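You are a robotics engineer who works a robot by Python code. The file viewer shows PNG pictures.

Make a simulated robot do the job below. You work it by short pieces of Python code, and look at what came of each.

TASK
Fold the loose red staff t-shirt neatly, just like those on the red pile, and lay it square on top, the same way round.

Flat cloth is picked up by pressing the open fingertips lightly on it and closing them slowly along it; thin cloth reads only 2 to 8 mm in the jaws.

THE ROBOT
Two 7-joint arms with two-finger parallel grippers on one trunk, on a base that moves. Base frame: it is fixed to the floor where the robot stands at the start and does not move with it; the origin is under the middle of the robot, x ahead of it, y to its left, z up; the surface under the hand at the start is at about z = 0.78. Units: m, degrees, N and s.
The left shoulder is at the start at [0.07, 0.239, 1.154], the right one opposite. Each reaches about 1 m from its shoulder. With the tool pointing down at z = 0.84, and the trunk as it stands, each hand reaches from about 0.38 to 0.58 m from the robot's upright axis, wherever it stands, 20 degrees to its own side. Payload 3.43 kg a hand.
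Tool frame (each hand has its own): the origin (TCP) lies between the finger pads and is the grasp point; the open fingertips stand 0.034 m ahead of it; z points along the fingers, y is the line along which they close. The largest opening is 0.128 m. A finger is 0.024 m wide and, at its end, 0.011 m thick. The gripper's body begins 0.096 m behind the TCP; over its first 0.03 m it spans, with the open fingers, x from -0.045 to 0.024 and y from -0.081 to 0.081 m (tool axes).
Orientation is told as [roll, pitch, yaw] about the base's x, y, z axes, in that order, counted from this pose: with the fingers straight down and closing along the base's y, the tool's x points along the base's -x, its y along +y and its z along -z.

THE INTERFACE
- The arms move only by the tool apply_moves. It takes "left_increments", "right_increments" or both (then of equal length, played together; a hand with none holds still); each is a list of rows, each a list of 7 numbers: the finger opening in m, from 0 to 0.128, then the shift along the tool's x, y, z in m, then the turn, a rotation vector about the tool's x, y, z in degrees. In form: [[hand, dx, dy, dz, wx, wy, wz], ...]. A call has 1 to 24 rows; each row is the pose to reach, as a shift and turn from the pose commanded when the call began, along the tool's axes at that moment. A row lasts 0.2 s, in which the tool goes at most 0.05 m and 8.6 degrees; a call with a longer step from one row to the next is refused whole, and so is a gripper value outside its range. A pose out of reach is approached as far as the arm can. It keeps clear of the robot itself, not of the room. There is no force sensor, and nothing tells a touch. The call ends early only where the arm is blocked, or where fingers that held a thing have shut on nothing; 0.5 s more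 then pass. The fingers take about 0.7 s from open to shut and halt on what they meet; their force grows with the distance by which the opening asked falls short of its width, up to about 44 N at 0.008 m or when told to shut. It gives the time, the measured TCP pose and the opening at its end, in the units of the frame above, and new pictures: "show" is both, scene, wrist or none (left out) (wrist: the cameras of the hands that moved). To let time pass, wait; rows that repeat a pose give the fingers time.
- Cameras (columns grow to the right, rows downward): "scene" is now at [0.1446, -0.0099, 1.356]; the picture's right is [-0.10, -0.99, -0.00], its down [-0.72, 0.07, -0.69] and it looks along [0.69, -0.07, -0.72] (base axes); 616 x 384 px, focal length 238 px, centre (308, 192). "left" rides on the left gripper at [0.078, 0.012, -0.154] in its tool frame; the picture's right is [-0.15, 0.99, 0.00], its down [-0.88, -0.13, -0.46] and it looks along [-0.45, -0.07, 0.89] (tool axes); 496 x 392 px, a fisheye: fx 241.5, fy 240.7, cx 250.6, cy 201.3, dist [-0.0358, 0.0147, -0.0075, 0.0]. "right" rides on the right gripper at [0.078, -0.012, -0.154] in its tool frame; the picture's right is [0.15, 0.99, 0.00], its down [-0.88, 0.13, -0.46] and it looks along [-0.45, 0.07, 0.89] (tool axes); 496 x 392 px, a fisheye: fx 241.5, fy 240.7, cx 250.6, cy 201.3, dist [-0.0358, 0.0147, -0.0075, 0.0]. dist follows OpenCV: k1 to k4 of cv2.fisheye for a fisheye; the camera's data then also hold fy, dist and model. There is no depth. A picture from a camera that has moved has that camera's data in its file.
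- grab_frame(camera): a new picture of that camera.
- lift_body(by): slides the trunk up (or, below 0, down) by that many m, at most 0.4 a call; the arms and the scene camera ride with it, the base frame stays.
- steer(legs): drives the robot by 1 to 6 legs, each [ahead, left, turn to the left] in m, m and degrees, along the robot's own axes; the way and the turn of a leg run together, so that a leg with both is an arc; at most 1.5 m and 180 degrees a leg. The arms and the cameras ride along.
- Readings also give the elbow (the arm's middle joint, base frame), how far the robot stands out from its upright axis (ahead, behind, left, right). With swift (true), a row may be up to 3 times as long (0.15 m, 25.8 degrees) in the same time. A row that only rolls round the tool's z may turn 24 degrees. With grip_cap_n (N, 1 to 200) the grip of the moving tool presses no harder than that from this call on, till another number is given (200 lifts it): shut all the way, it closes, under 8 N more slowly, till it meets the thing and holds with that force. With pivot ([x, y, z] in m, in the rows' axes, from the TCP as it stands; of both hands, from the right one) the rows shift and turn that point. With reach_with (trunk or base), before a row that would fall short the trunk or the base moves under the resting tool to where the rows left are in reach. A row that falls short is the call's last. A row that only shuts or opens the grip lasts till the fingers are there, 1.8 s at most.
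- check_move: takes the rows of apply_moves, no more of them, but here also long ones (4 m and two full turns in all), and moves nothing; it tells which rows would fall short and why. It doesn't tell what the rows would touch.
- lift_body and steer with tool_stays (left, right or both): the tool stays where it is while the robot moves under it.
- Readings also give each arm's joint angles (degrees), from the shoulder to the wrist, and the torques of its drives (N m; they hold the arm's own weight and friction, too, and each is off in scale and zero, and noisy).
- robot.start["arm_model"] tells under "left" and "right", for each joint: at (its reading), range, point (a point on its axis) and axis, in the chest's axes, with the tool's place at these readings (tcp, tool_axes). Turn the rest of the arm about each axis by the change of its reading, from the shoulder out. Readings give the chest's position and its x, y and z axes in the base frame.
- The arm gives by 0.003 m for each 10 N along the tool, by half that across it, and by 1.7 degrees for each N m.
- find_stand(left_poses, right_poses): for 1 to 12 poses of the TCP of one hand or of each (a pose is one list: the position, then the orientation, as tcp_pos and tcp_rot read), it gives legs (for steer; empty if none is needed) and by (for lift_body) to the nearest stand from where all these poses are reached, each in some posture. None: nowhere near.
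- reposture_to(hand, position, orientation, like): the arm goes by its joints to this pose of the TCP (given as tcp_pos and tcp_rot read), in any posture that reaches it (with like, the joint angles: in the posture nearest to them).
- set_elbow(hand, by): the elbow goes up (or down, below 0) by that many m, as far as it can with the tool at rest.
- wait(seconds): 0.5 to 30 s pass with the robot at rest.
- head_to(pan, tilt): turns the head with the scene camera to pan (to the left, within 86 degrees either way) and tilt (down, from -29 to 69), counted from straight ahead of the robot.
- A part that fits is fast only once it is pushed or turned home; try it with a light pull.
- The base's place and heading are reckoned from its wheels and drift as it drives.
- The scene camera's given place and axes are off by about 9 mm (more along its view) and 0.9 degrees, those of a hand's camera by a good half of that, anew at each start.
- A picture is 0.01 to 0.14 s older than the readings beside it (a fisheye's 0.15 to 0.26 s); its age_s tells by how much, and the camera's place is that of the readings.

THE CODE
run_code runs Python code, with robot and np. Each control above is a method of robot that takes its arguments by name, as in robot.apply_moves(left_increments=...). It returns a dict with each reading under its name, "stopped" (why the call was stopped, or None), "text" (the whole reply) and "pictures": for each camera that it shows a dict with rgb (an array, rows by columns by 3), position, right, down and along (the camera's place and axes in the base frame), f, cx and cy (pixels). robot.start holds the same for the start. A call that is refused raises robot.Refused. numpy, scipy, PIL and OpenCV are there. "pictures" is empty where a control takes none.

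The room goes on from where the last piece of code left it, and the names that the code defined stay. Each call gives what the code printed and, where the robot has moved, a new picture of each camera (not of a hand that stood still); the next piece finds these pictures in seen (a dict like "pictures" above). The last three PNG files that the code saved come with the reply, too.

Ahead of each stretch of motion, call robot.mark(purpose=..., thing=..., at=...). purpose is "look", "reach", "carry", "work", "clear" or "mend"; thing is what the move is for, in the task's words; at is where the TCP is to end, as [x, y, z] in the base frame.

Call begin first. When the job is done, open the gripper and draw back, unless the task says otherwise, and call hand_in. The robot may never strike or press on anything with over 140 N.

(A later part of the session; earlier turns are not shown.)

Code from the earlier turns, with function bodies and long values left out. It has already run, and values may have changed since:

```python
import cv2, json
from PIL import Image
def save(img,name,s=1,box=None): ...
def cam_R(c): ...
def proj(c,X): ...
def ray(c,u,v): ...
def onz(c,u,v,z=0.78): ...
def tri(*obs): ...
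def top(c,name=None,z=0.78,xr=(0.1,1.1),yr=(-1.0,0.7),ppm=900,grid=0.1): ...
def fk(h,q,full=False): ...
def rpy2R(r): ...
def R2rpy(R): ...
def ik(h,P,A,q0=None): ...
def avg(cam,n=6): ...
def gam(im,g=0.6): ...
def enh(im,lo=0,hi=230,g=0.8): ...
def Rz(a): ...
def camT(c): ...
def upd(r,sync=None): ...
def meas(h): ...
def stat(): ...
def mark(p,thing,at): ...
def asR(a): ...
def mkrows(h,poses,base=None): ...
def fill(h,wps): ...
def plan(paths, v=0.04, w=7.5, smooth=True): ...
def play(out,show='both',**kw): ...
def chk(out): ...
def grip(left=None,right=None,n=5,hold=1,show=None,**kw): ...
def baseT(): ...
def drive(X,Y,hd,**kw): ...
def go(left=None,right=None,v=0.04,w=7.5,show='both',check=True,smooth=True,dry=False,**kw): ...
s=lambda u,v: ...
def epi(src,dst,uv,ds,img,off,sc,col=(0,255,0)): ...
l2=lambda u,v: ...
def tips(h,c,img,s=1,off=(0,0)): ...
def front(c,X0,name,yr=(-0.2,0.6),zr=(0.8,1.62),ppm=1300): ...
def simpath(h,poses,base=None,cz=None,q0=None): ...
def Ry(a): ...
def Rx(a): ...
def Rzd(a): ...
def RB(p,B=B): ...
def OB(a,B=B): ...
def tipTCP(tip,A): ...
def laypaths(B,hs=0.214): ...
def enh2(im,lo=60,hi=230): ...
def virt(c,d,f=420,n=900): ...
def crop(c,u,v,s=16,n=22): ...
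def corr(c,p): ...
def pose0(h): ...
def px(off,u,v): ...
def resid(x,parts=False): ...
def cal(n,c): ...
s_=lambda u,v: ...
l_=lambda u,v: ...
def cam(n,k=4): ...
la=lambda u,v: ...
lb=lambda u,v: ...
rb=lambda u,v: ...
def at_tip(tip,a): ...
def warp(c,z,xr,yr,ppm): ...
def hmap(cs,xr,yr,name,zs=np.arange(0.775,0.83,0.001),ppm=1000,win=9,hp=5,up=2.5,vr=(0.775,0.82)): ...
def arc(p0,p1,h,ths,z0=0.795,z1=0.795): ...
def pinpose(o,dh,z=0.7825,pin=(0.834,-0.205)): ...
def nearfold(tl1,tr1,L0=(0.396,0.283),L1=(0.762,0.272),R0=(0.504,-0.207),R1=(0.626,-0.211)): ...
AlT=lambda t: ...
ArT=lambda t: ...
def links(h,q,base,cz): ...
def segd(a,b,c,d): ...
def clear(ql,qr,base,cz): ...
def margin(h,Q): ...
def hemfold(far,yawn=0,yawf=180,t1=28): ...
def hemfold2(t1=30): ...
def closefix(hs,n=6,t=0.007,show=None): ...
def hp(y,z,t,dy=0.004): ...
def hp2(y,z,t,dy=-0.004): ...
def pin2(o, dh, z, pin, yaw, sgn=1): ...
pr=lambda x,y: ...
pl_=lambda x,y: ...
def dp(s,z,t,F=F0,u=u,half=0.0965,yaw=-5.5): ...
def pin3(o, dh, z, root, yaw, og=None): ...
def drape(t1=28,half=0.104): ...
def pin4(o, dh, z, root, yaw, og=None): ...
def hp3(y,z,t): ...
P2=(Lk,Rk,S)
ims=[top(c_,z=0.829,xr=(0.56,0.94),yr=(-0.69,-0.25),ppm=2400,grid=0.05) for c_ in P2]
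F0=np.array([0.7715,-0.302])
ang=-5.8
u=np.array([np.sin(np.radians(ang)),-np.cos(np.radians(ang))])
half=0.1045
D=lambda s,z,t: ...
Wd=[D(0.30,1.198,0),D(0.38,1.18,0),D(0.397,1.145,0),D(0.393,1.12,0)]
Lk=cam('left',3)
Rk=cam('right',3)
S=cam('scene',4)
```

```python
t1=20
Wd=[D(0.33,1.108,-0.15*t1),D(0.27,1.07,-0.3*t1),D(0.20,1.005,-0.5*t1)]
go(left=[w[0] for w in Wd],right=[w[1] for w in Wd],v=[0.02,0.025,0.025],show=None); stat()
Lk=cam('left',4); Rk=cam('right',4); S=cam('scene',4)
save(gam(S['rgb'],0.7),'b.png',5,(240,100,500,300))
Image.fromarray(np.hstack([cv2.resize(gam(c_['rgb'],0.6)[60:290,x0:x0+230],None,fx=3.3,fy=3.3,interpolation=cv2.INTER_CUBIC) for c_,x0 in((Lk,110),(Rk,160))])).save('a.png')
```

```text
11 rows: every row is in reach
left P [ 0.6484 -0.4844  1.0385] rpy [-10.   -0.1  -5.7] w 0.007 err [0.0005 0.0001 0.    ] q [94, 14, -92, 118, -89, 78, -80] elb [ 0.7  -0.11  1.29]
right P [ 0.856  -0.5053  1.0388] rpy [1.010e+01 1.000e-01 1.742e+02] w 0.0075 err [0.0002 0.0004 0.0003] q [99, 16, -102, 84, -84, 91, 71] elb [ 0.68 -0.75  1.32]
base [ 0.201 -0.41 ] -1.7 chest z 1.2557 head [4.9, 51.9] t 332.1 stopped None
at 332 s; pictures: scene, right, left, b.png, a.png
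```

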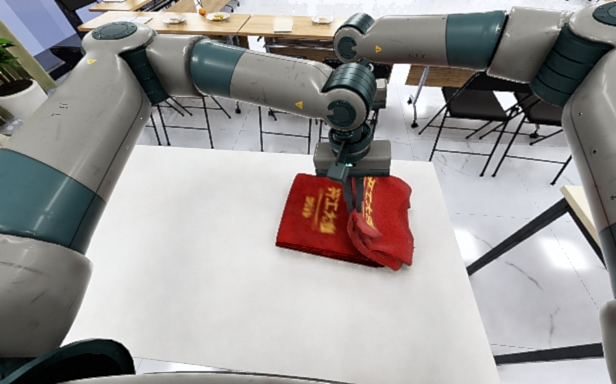

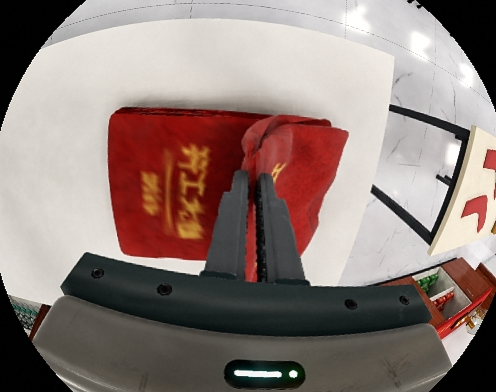

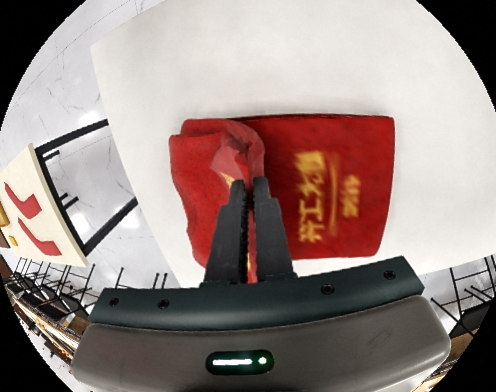

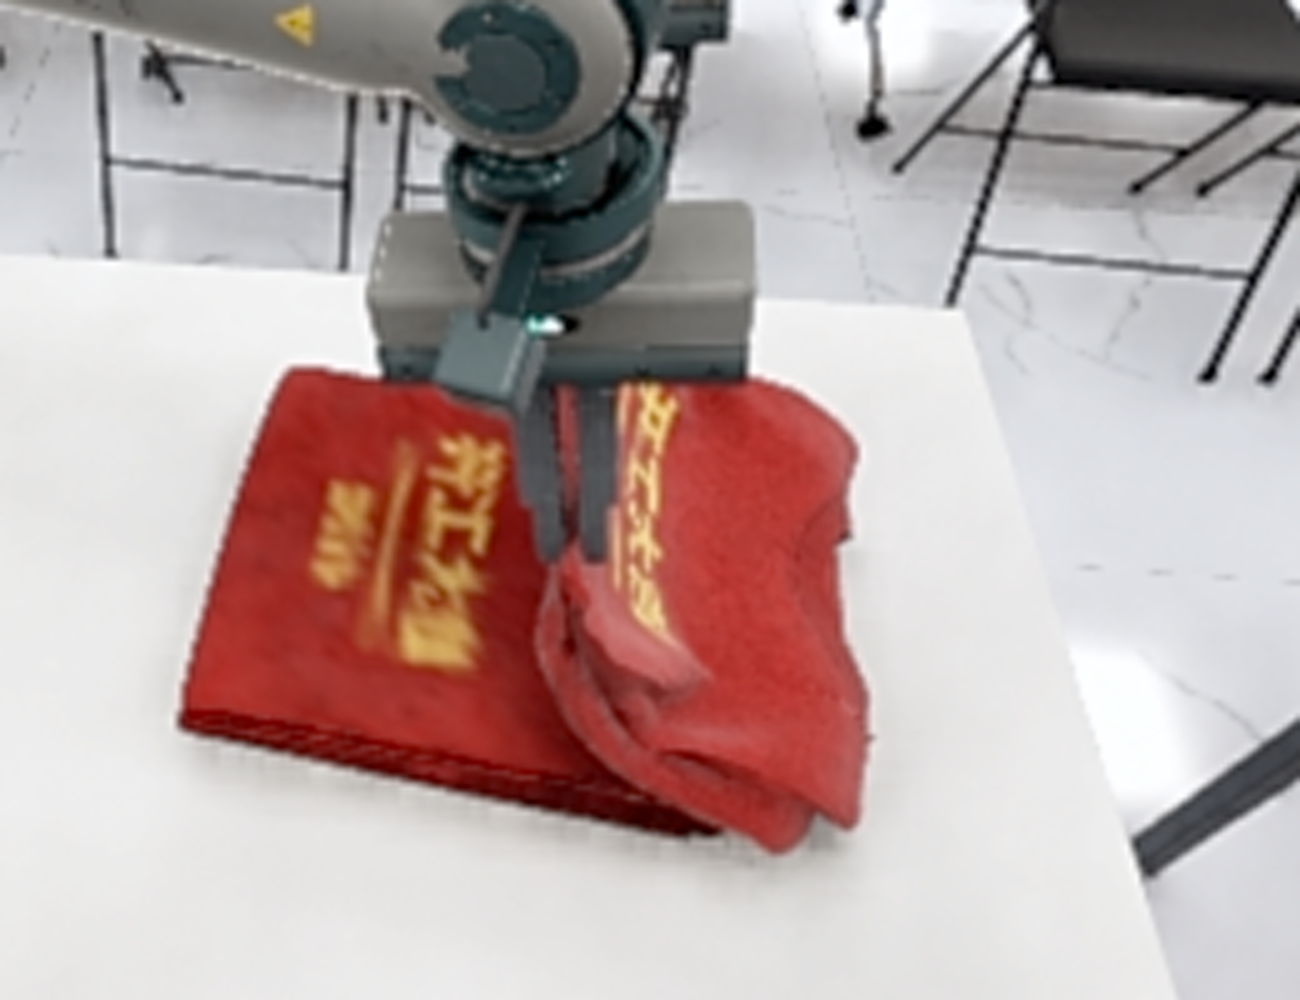

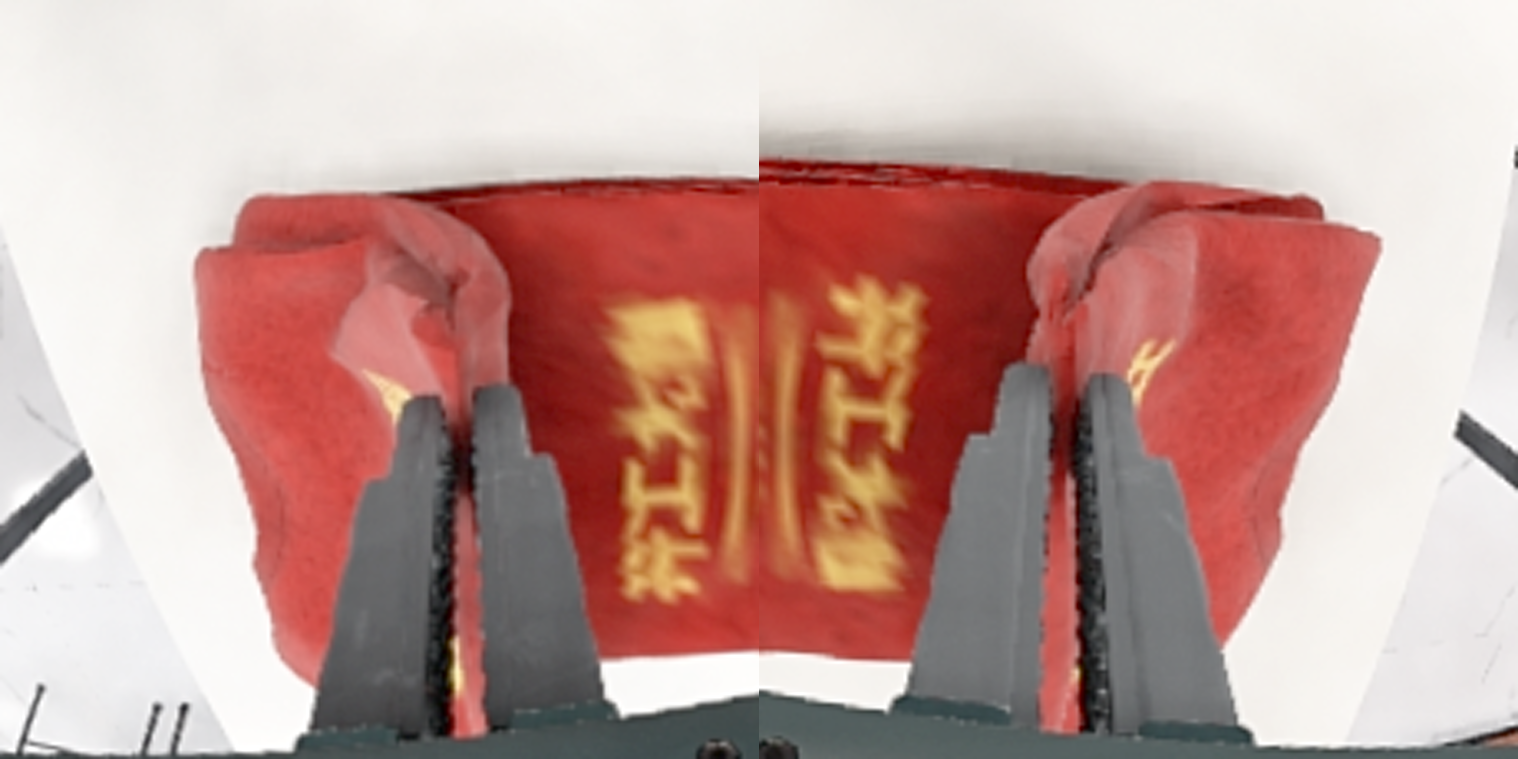

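```python
Wd=[D(0.115,0.94,-0.8*t1),D(0.04,0.885,-t1)]
go(left=[w[0] for w in Wd],right=[w[1] for w in Wd],v=[0.025,0.02],show=None); stat()
Lk=cam('left',6); Rk=cam('right',6); S=cam('scene',6)
save(gam(S['rgb'],0.7),'b.png',5,(240,100,500,300))
Image.fromarray(gam(np.hstack([top(c_,z=0.85,xr=(0.56,0.94),yr=(-0.70,-0.25),ppm=1600,grid=0.05) for c_ in(Lk,Rk)]),0.7)).save('a.png')
Image.fromarray(gam(top(S,z=0.85,xr=(0.56,0.94),yr=(-0.70,-0.25),ppm=2200,grid=0.05),0.7)).save('c.png')
```

```text
10 rows: every row is in reach
left P [ 0.665  -0.3192  0.9167] rpy [-20.   -0.2  -5.7] w 0.007 err [ 0.0003  0.0004 -0.0002] q [80, 43, -99, 127, -102, 62, -100] elb [0.61 0.09 1.2 ]
right P [ 0.8733 -0.3393  0.9174] rpy [ 20.1   0.2 174.3] w 0.0073 err [0.0007 0.0015 0.0005] q [87, -15, -109, 45, -88, 93, 65] elb [ 0.68 -0.52  1.22]
base [ 0.201 -0.41 ] -1.7 chest z 1.2552 head [4.9, 51.9] t 334.8 stopped None
at 336 s; pictures: scene, right, left, b.png, a.png, c.png
```

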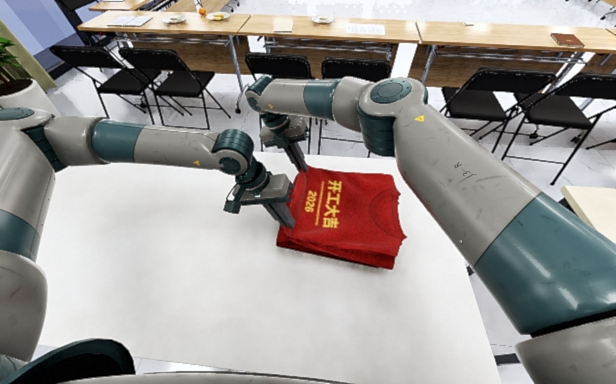

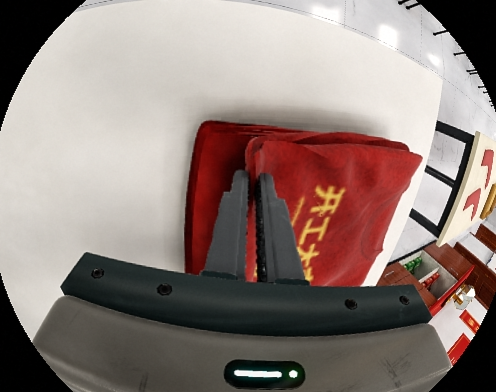

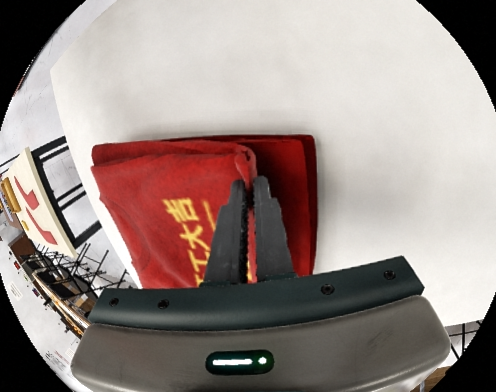

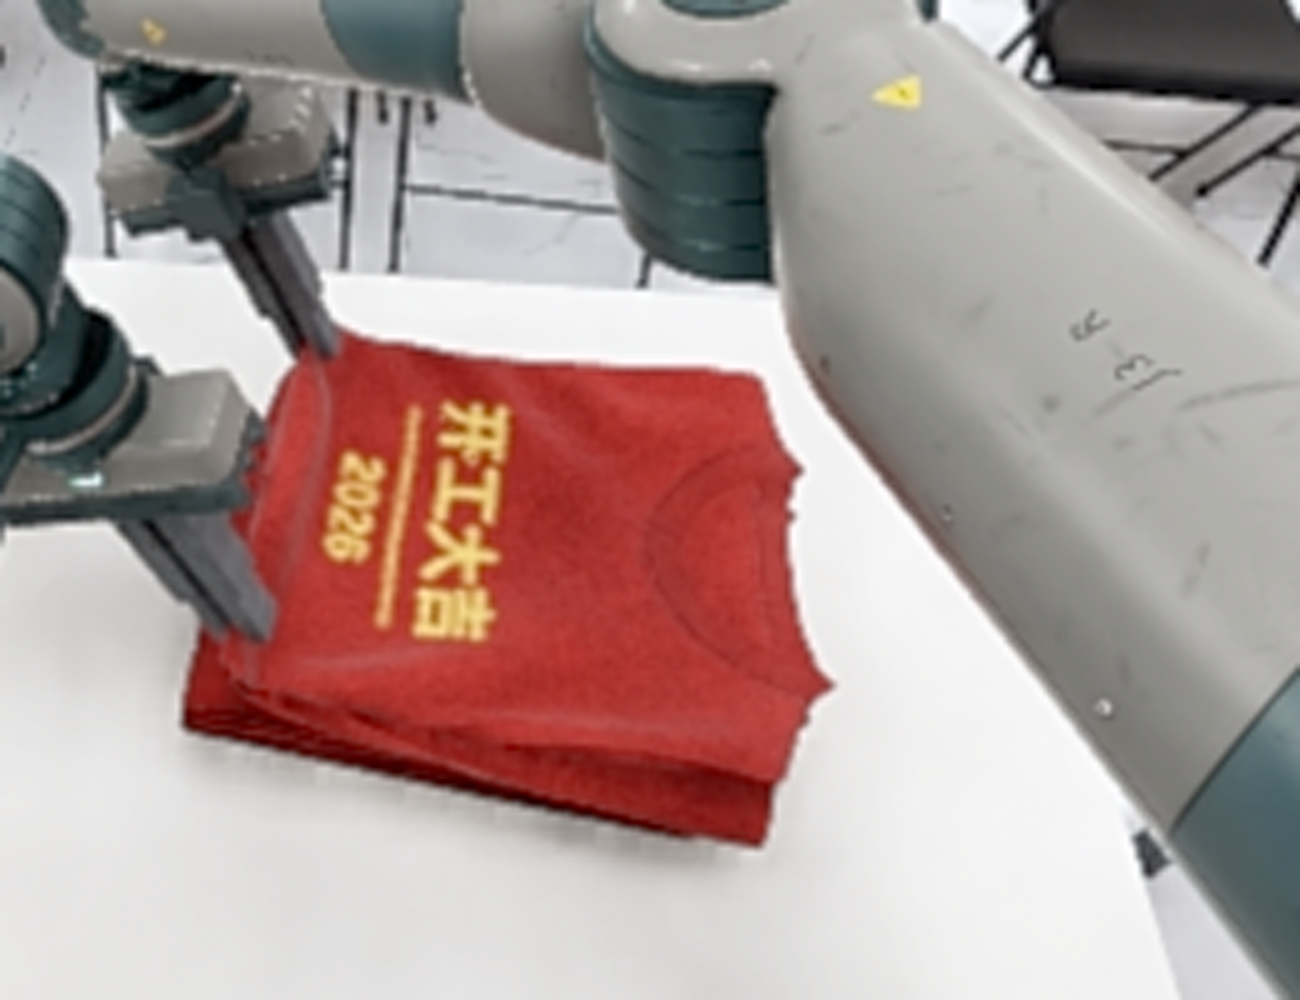

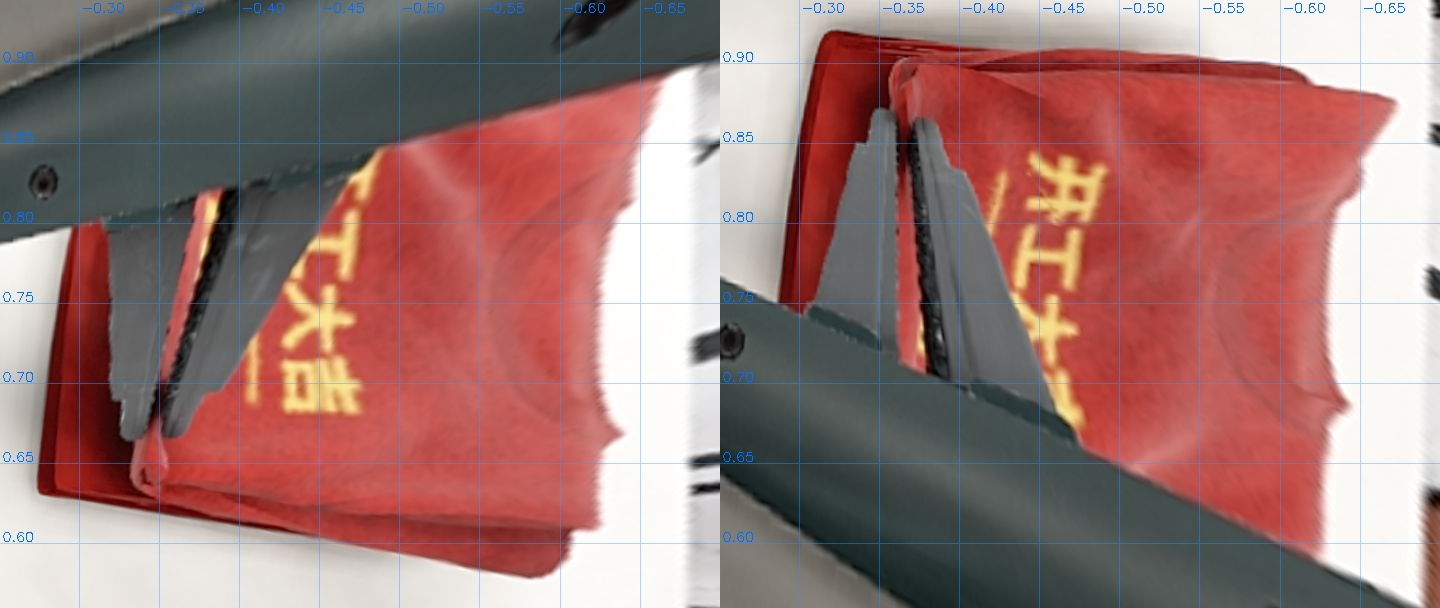

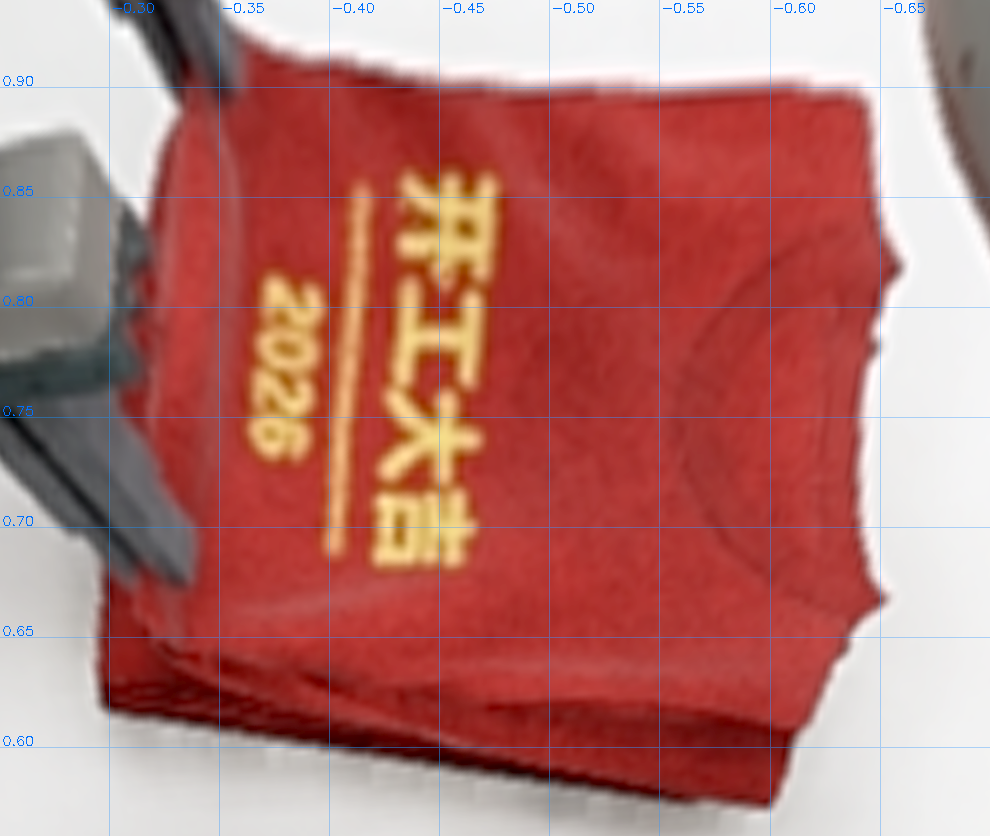

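```python
Wd=[D(0.021,0.856,-21)]
go(left=[w[0] for w in Wd],right=[w[1] for w in Wd],v=0.012,show=None)
mark('clear','folded red t-shirt',D(-0.035,0.93,-5)[0][0])
Wd=[(D(0.017,0.856,-21),0.018),(D(0.009,0.857,-19),0.034),(D(-0.015,0.859,-15),0.034),(D(-0.036,0.868,-10),0.036),(D(-0.035,0.93,-3),0.04)]
go(left=[w[0]+(g,) for w,g in Wd],right=[w[1]+(g,) for w,g in Wd],v=[0.004,0.007,0.013,0.015,0.03],show=None); stat()
Lk=cam('left',6); Rk=cam('right',6); S=cam('scene',6)
save(gam(S['rgb'],0.7),'b.png',5,(240,100,500,300))
Image.fromarray(gam(np.hstack([top(c_,z=0.845,xr=(0.56,0.94),yr=(-0.70,-0.25),ppm=1600,grid=0.05) for c_ in(Lk,Rk)]),0.7)).save('a.png')
Image.fromarray(gam(top(S,z=0.845,xr=(0.56,0.94),yr=(-0.70,-0.25),ppm=2200,grid=0.05),0.7)).save('c.png')
```

```text
3 rows: every row is in reach
8 rows: every row is in reach
left P [ 0.6719 -0.2547  0.9638] rpy [-3.3  0.  -5.7] w 0.04 err [ 0.0006  0.0002 -0.0002] q [90, 43, -100, 129, -96, 79, -98] elb [0.62 0.09 1.25]
right P [ 0.8792 -0.2759  0.9631] rpy [3.300e+00 1.000e-01 1.742e+02] w 0.0406 err [ 0.      0.     -0.0009] q [85, -12, -92, 50, -95, 90, 66] elb [ 0.68 -0.54  1.22]
base [ 0.201 -0.41 ] -1.7 chest z 1.2572 head [4.9, 51.9] t 340.5 stopped None
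at 340 s; pictures: scene, right, left, b.png, a.png, c.png
```

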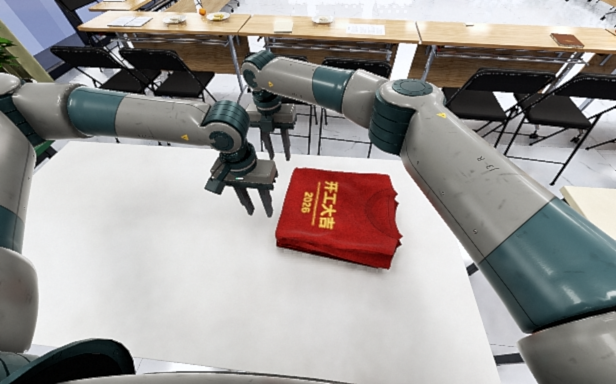

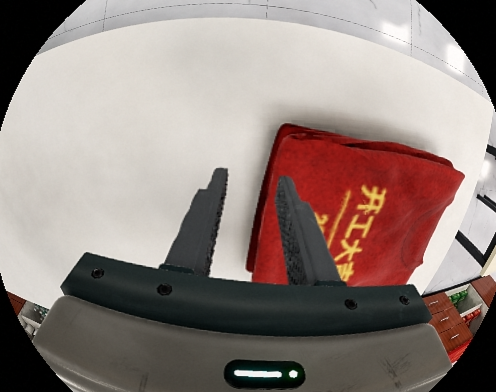

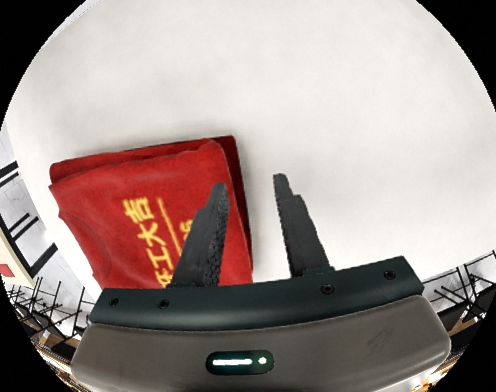

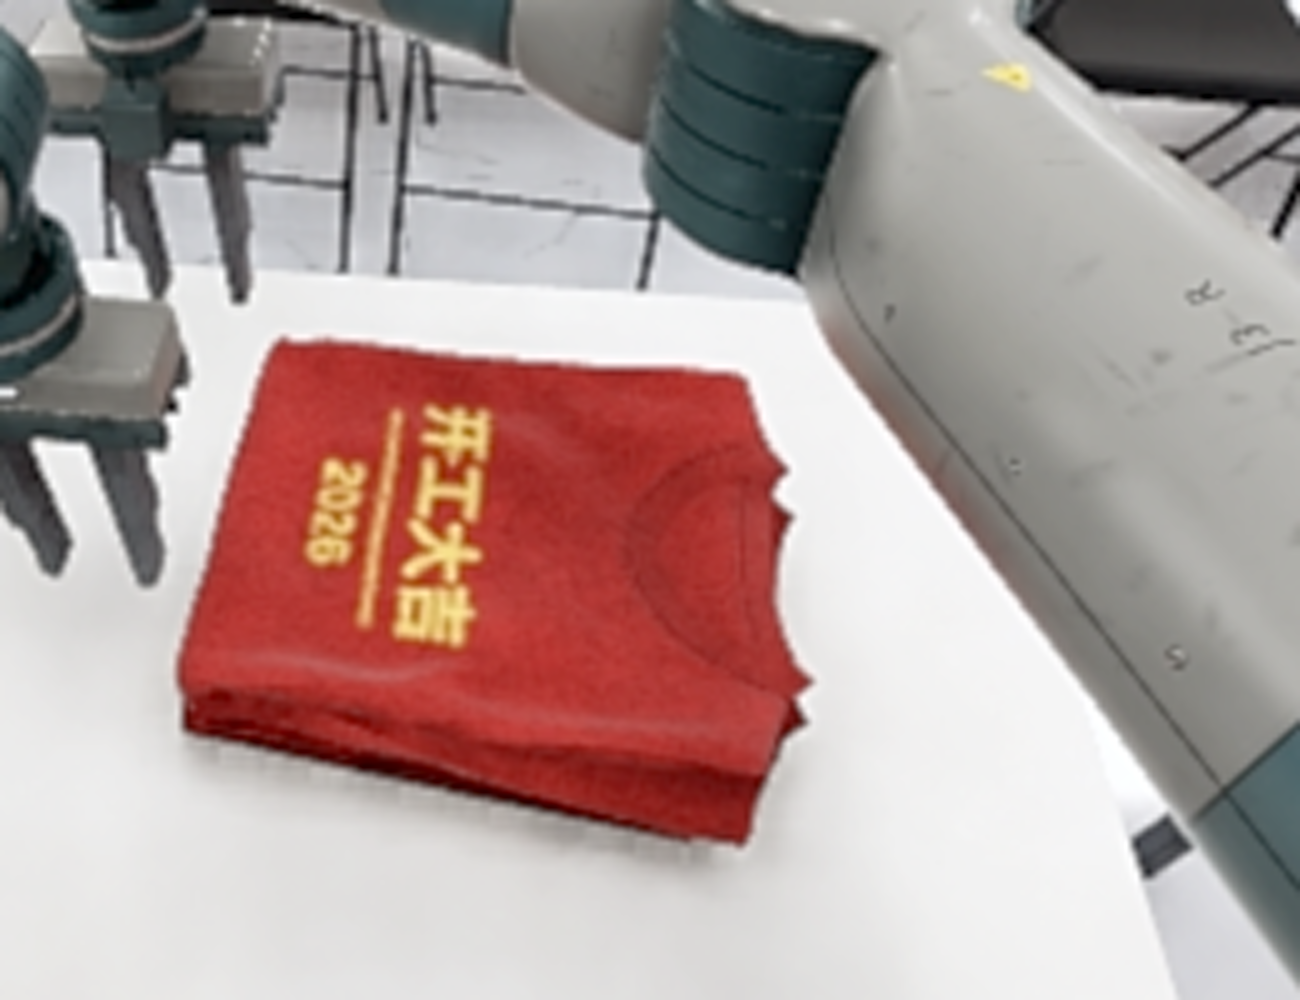

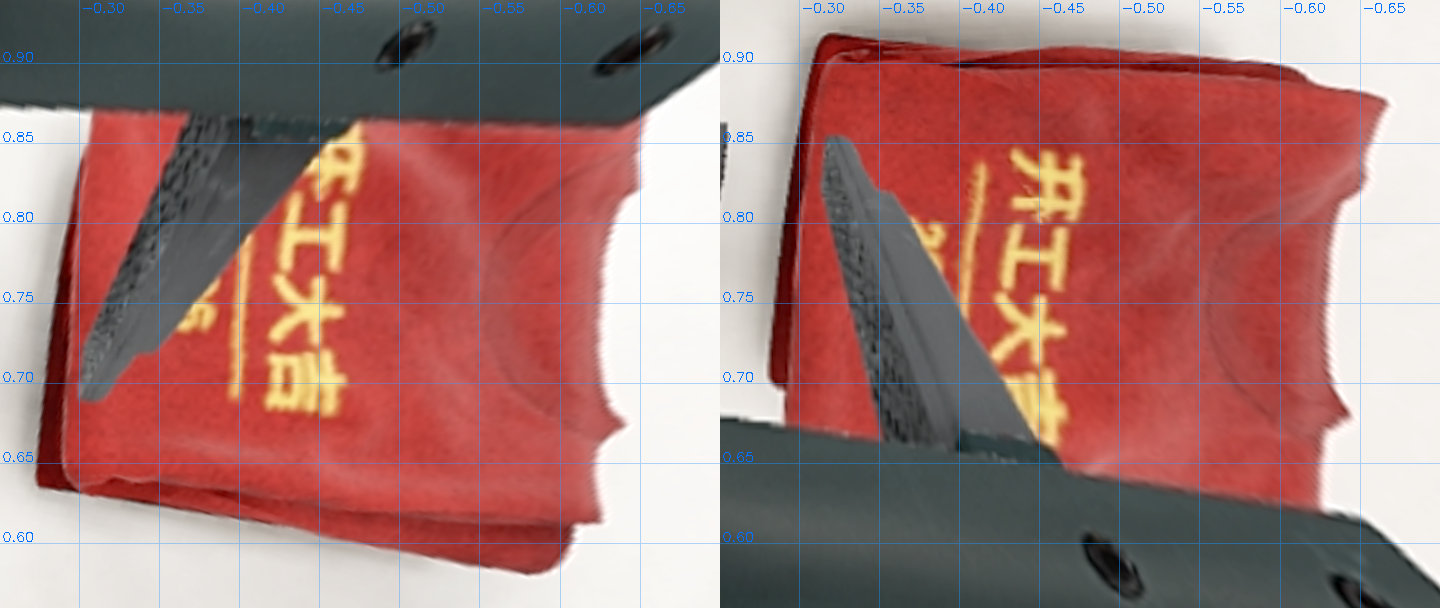

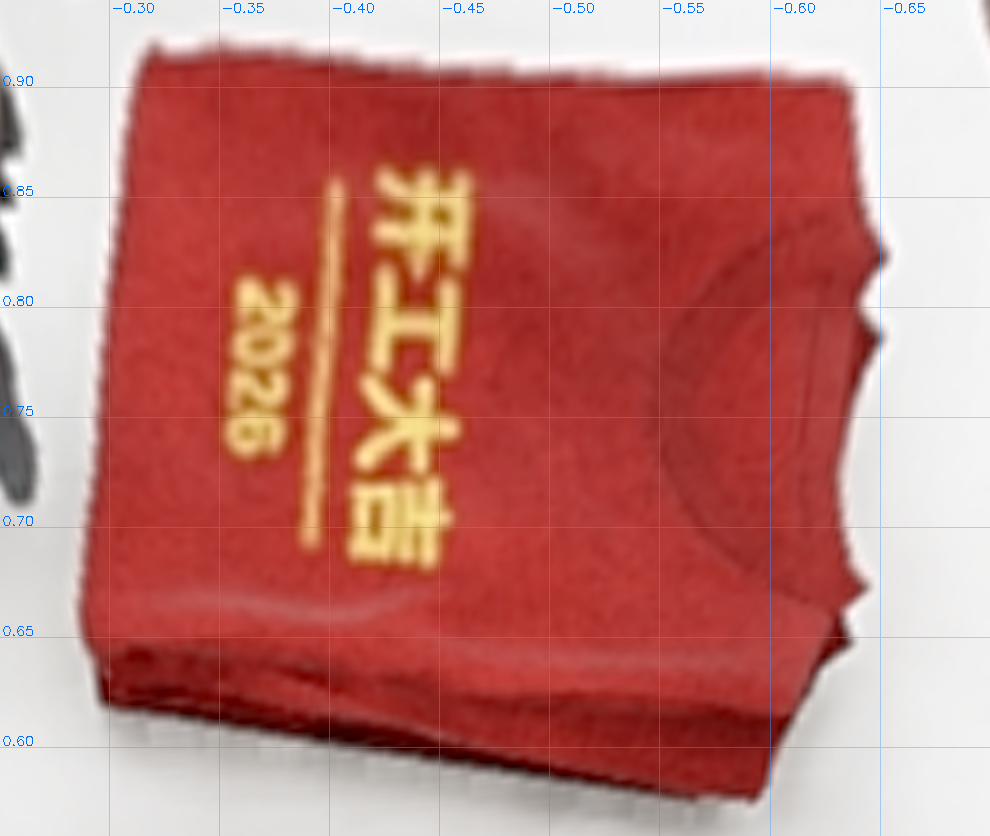

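```python
Lk=cam('left',10); Rk=cam('right',10); S=cam('scene',10)
zs=np.arange(0.81,0.885,0.001)
Z1,Q1=hmap([Lk,S],(0.57,0.93),(-0.68,-0.27),'a.png',zs=zs,vr=(0.82,0.875),up=2.6,win=8,hp=5)
Z2,Q2=hmap([Rk,S],(0.57,0.93),(-0.68,-0.27),'b.png',zs=zs,vr=(0.82,0.875),up=2.6,win=8,hp=5)
Image.fromarray(np.hstack([cv2.resize(gam(Lk['rgb'],0.65)[120:260,40:180],None,fx=5,fy=5,interpolation=cv2.INTER_CUBIC),cv2.resize(gam(S['rgb'],0.65)[160:300,270:410],None,fx=5,fy=5,interpolation=cv2.INTER_CUBIC),cv2.resize(gam(Rk['rgb'],0.65)[110:250,340:480],None,fx=5,fy=5,interpolation=cv2.INTER_CUBIC)])).save('c.png')
```

```text
at 340 s; pictures: a.png, b.png
```

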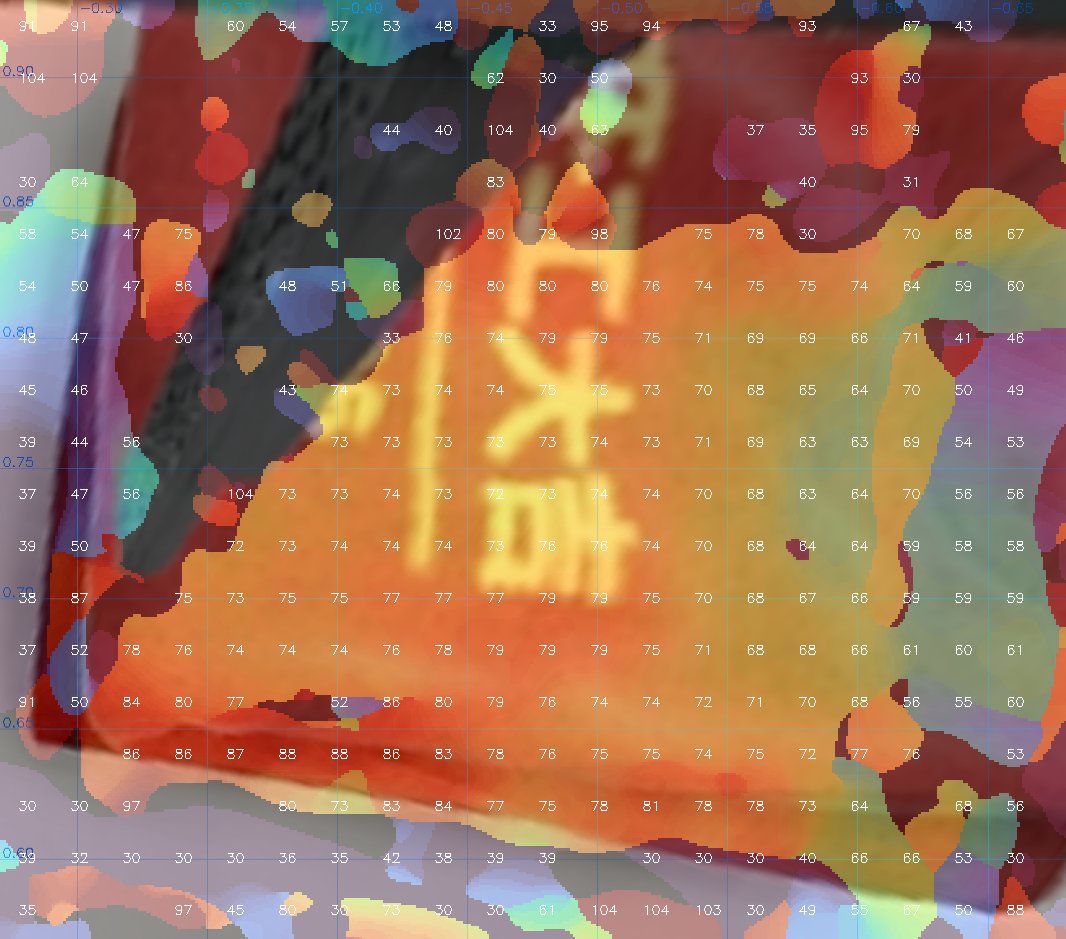

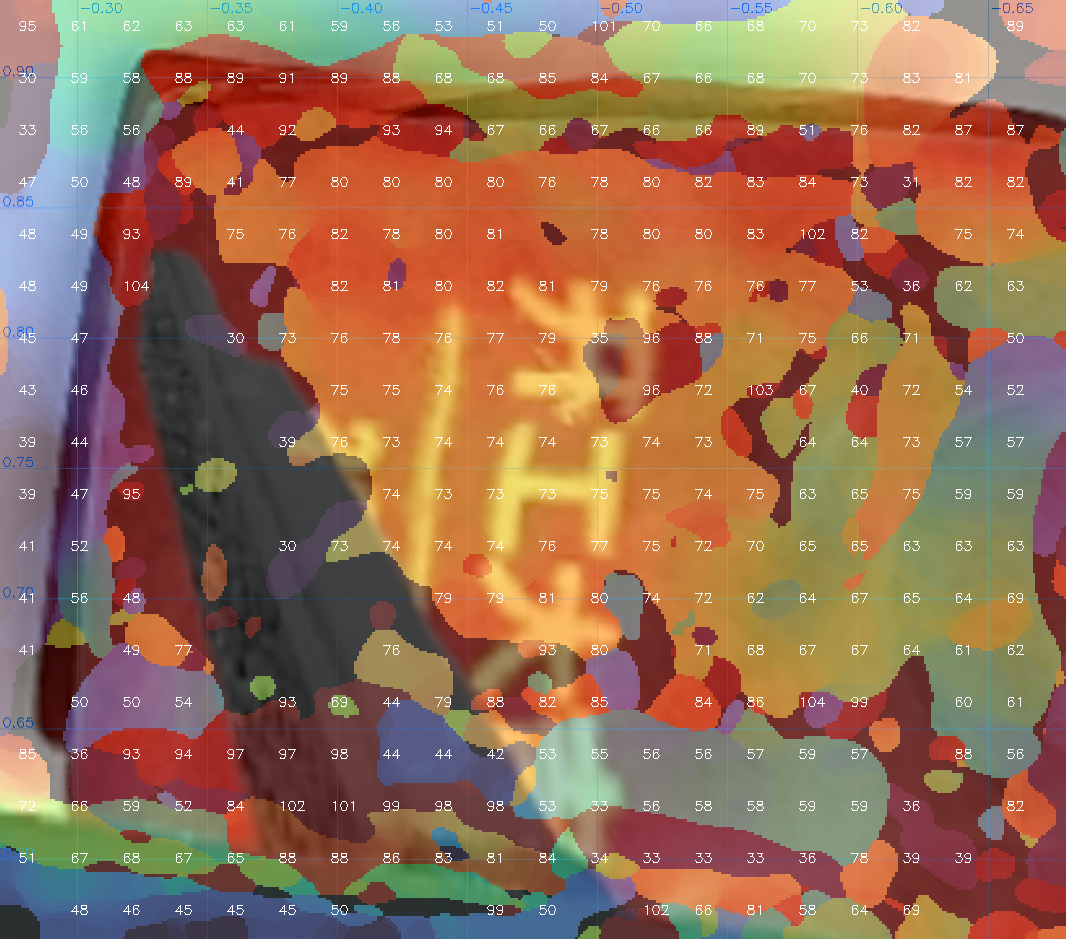

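```python
save(gam(Lk['rgb'],0.6),'a.png',5,(35,120,260,300))
save(gam(S['rgb'],0.6),'b.png',8,(268,160,412,280))
save(gam(Rk['rgb'],0.6),'c.png',5,(240,110,475,295))
```

```text
at 340 s; pictures: a.png, b.png, c.png
```

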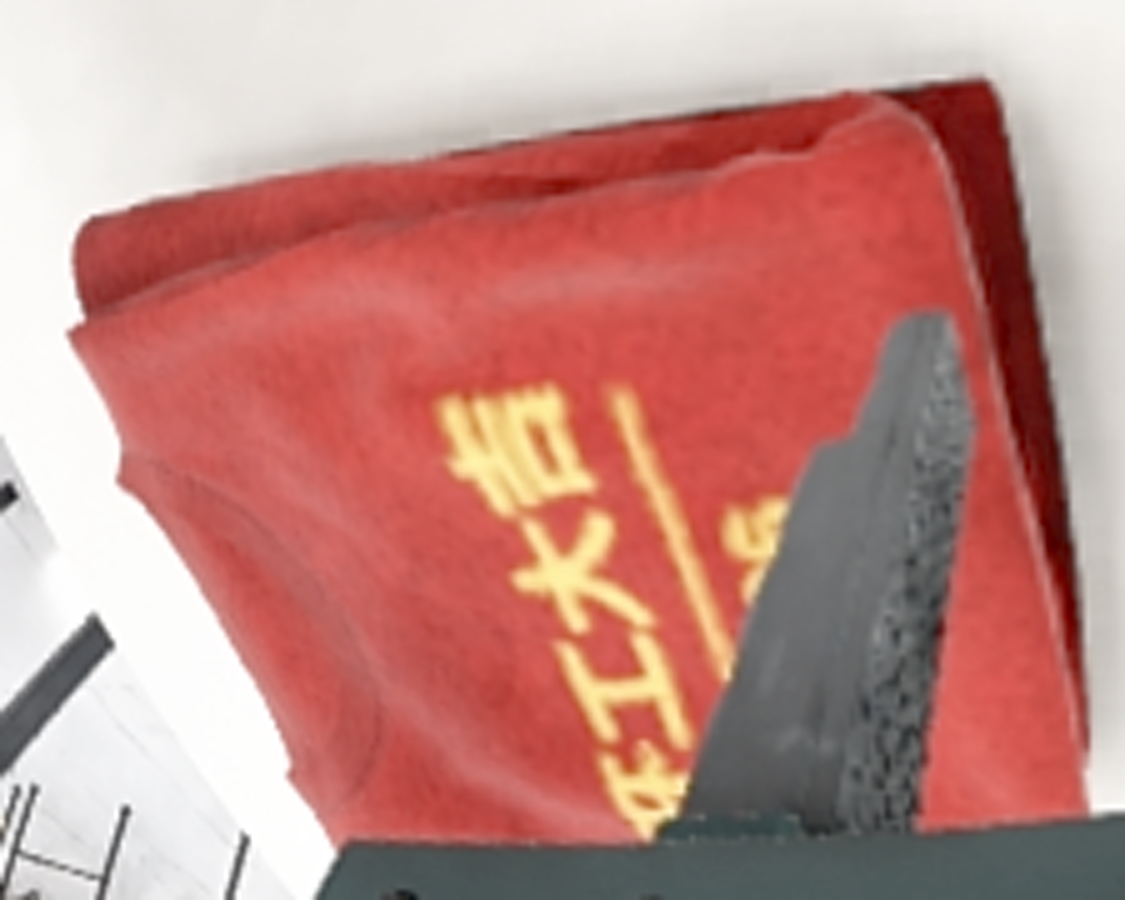

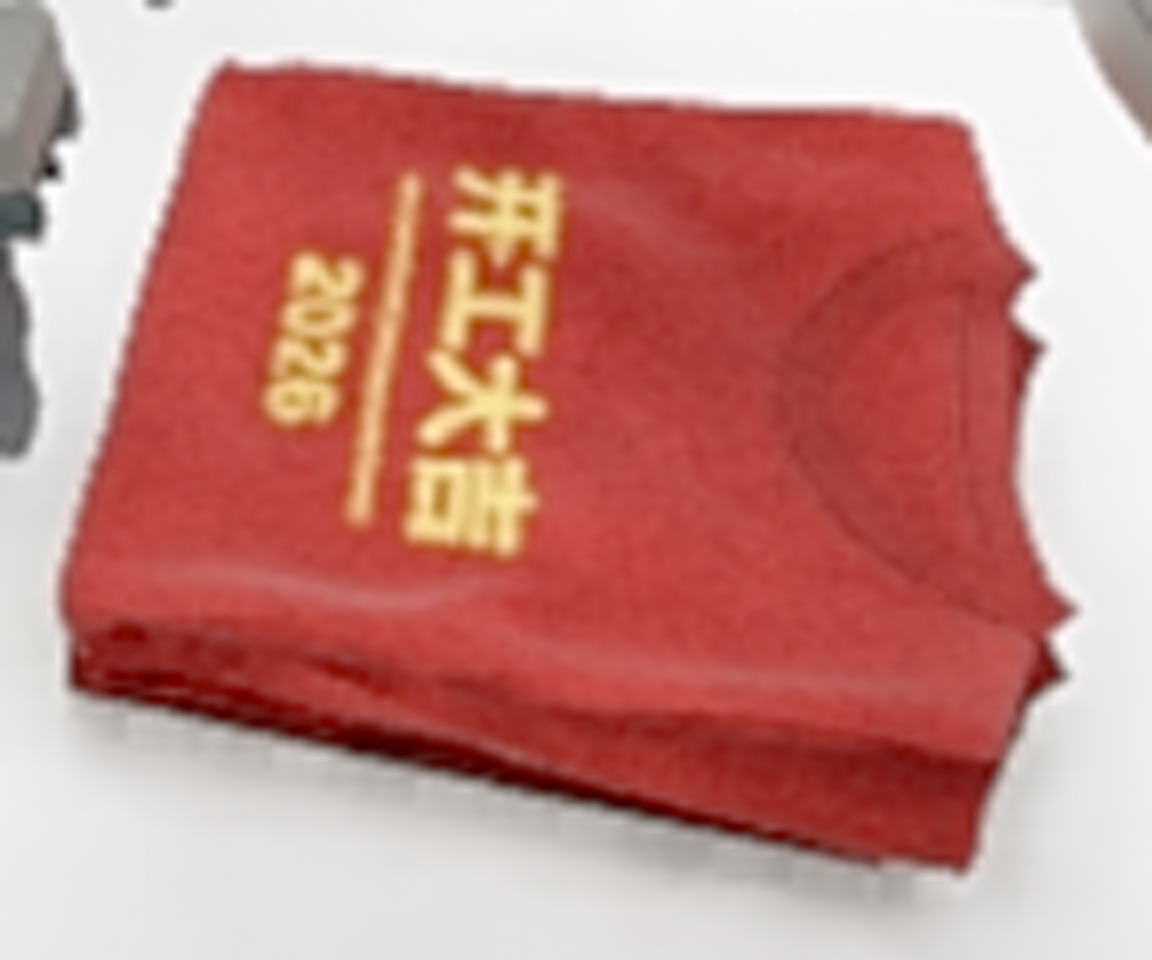

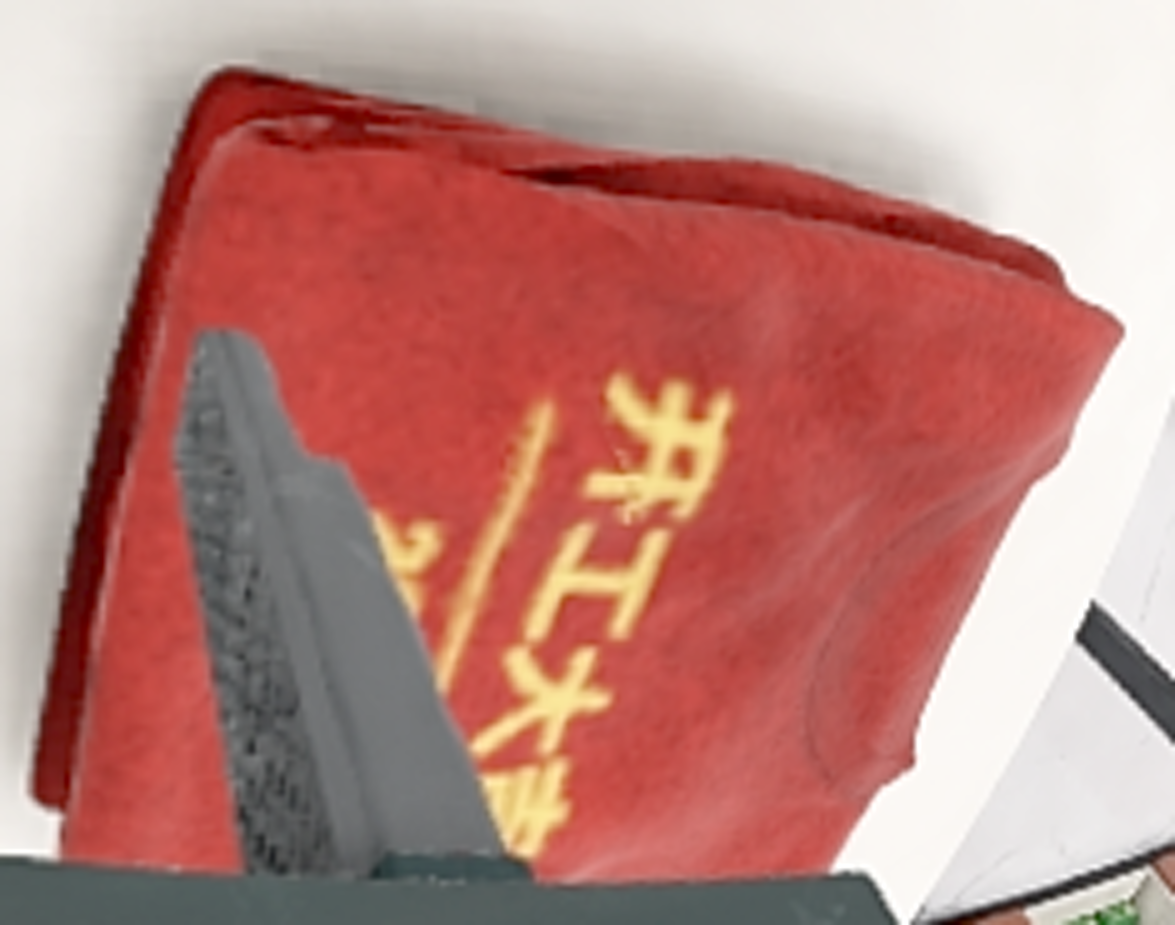

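```python
l_=lambda x,y:(Lk,35+x/5,120+y/5); s_=lambda x,y:(S,268+x/8,160+y/8); r__=lambda x,y:(Rk,240+x/5,110+y/5)
for k,o in {'near hem corner':(l_(88,220),s_(968,875)),'near shoulder':(l_(68,332),s_(998,760)),'near tip':(l_(118,485),s_(1077,610),r__(915,768)),'far tip':(l_(288,775),s_(1037,272),r__(1062,462)),'far shoulder':(s_(968,122),r__(1125,328)),'near fold':(l_(900,100),s_(65,622)),'far fold':(s_(225,62),r__(250,120))}.items(): print(k,*tri(*o))
print('pile tips',onz(*s_(1068,676),0.821),onz(*s_(1046,347),0.821), 'before',onz(P2[2],401,244.5,0.821))
# outline overlay against the earlier picture of the pile
o=cv2.resize(gam(S['rgb'],0.7)[160:280,268:412],None,fx=7,fy=7,interpolation=cv2.INTER_CUBIC)
pile=np.array([[0.637,-0.290],[0.905,-0.323],[0.877,-0.633],[0.805,-0.660],[0.735,-0.638],[0.660,-0.645],[0.603,-0.607]])
for z,col in((0.857,(0,255,0)),(0.829,(0,128,255))):
    uv=proj(S,np.c_[pile,np.full(len(pile),z)]); cv2.polylines(o,[((uv-[268,160]+0.5)*7).astype(np.int32)],True,col,1)
Image.fromarray(o).save('a.png')
```

```text
near hem corner [ 0.5811 -0.6003  0.8301] [0.0012 0.0012]
near shoulder [ 0.6121 -0.6083  0.8539] [0.002 0.002]
near tip [ 0.6763 -0.6479  0.8415] [0.0027 0.0024 0.0029]
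far tip [ 0.8234 -0.6539  0.8434] [0.0036 0.0017 0.0023]
far shoulder [ 0.8831 -0.632   0.8665] [0.0024 0.0024]
near fold [ 0.6361 -0.2929  0.8564] [0.002 0.002]
far fold [ 0.9082 -0.3219  0.8536] [0.0007 0.0007]
pile tips [ 0.65812567 -0.64734767  0.821     ] [ 0.80209335 -0.66202221  0.821     ] before [ 0.65687167 -0.64705984  0.821     ]
at 340 s; pictures: a.png
```

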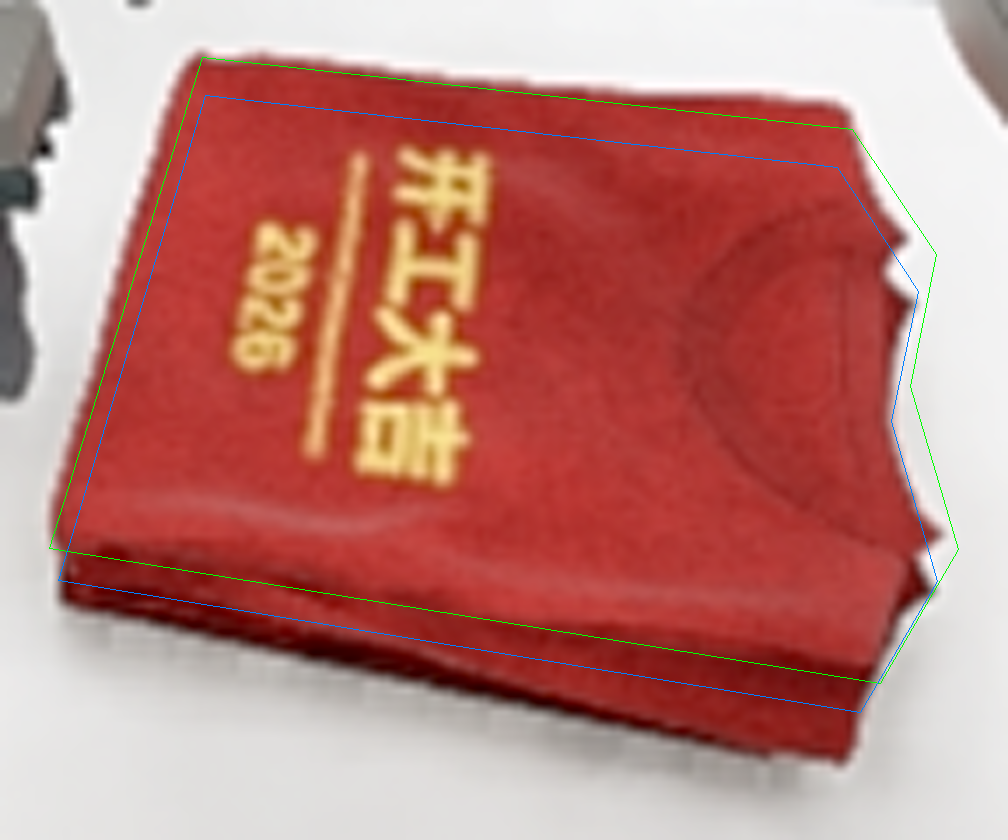

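```python
def side(s,z,hl,hr):
    n_=np.array([-u[1],u[0]]); m=F0+u*s
    return at_tip([*(m-n_*hl),z],[0,0,ang]),at_tip([*(m+n_*hr),z],[0,0,180+ang])
mark('work','folded red t-shirt: square its sides with the pile',side(0.26,0.822,0.149,0.151)[0][0])
Wd=[(side(0.12,0.925,0.165,0.16),0.06),(side(0.25,0.885,0.192,0.182),0.07),(side(0.26,0.826,0.188,0.18),0.07),(side(0.26,0.822,0.149,0.151),0.07)]
go(left=[w[0]+(g,) for w,g in Wd],right=[w[1]+(g,) for w,g in Wd],v=[0.04,0.04,0.025,0.01],show=None); stat()
Lk=cam('left',4); Rk=cam('right',4); S=cam('scene',4)
save(gam(S['rgb'],0.7),'b.png',5,(240,100,500,300))
Image.fromarray(np.hstack([cv2.resize(gam(c_['rgb'],0.6)[100:290,130:370],None,fx=3.2,fy=3.2,interpolation=cv2.INTER_CUBIC) for c_ in(Lk,Rk)])).save('a.png')
```

```text
14 rows: every row is in reach
left P [ 0.5919 -0.5483  0.8555] rpy [-0.1  1.  -6.8] w 0.0684 err [-0.0051 -0.0027 -0.0005] q [79, -2, -106, 107, -104, 79, -73] elb [ 0.7  -0.23  1.17]
right P [ 0.8994 -0.579   0.857 ] rpy [ -0.3   1.2 174.3] w 0.0694 err [ 0.004 -0.003  0.001] q [77, 25, -93, 76, -100, 78, 57] elb [ 0.66 -0.81  1.16]
base [ 0.201 -0.41 ] -1.7 chest z 1.2554 head [4.9, 51.9] t 344.1 stopped None
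at 344 s; pictures: scene, right, left, b.png, a.png
```

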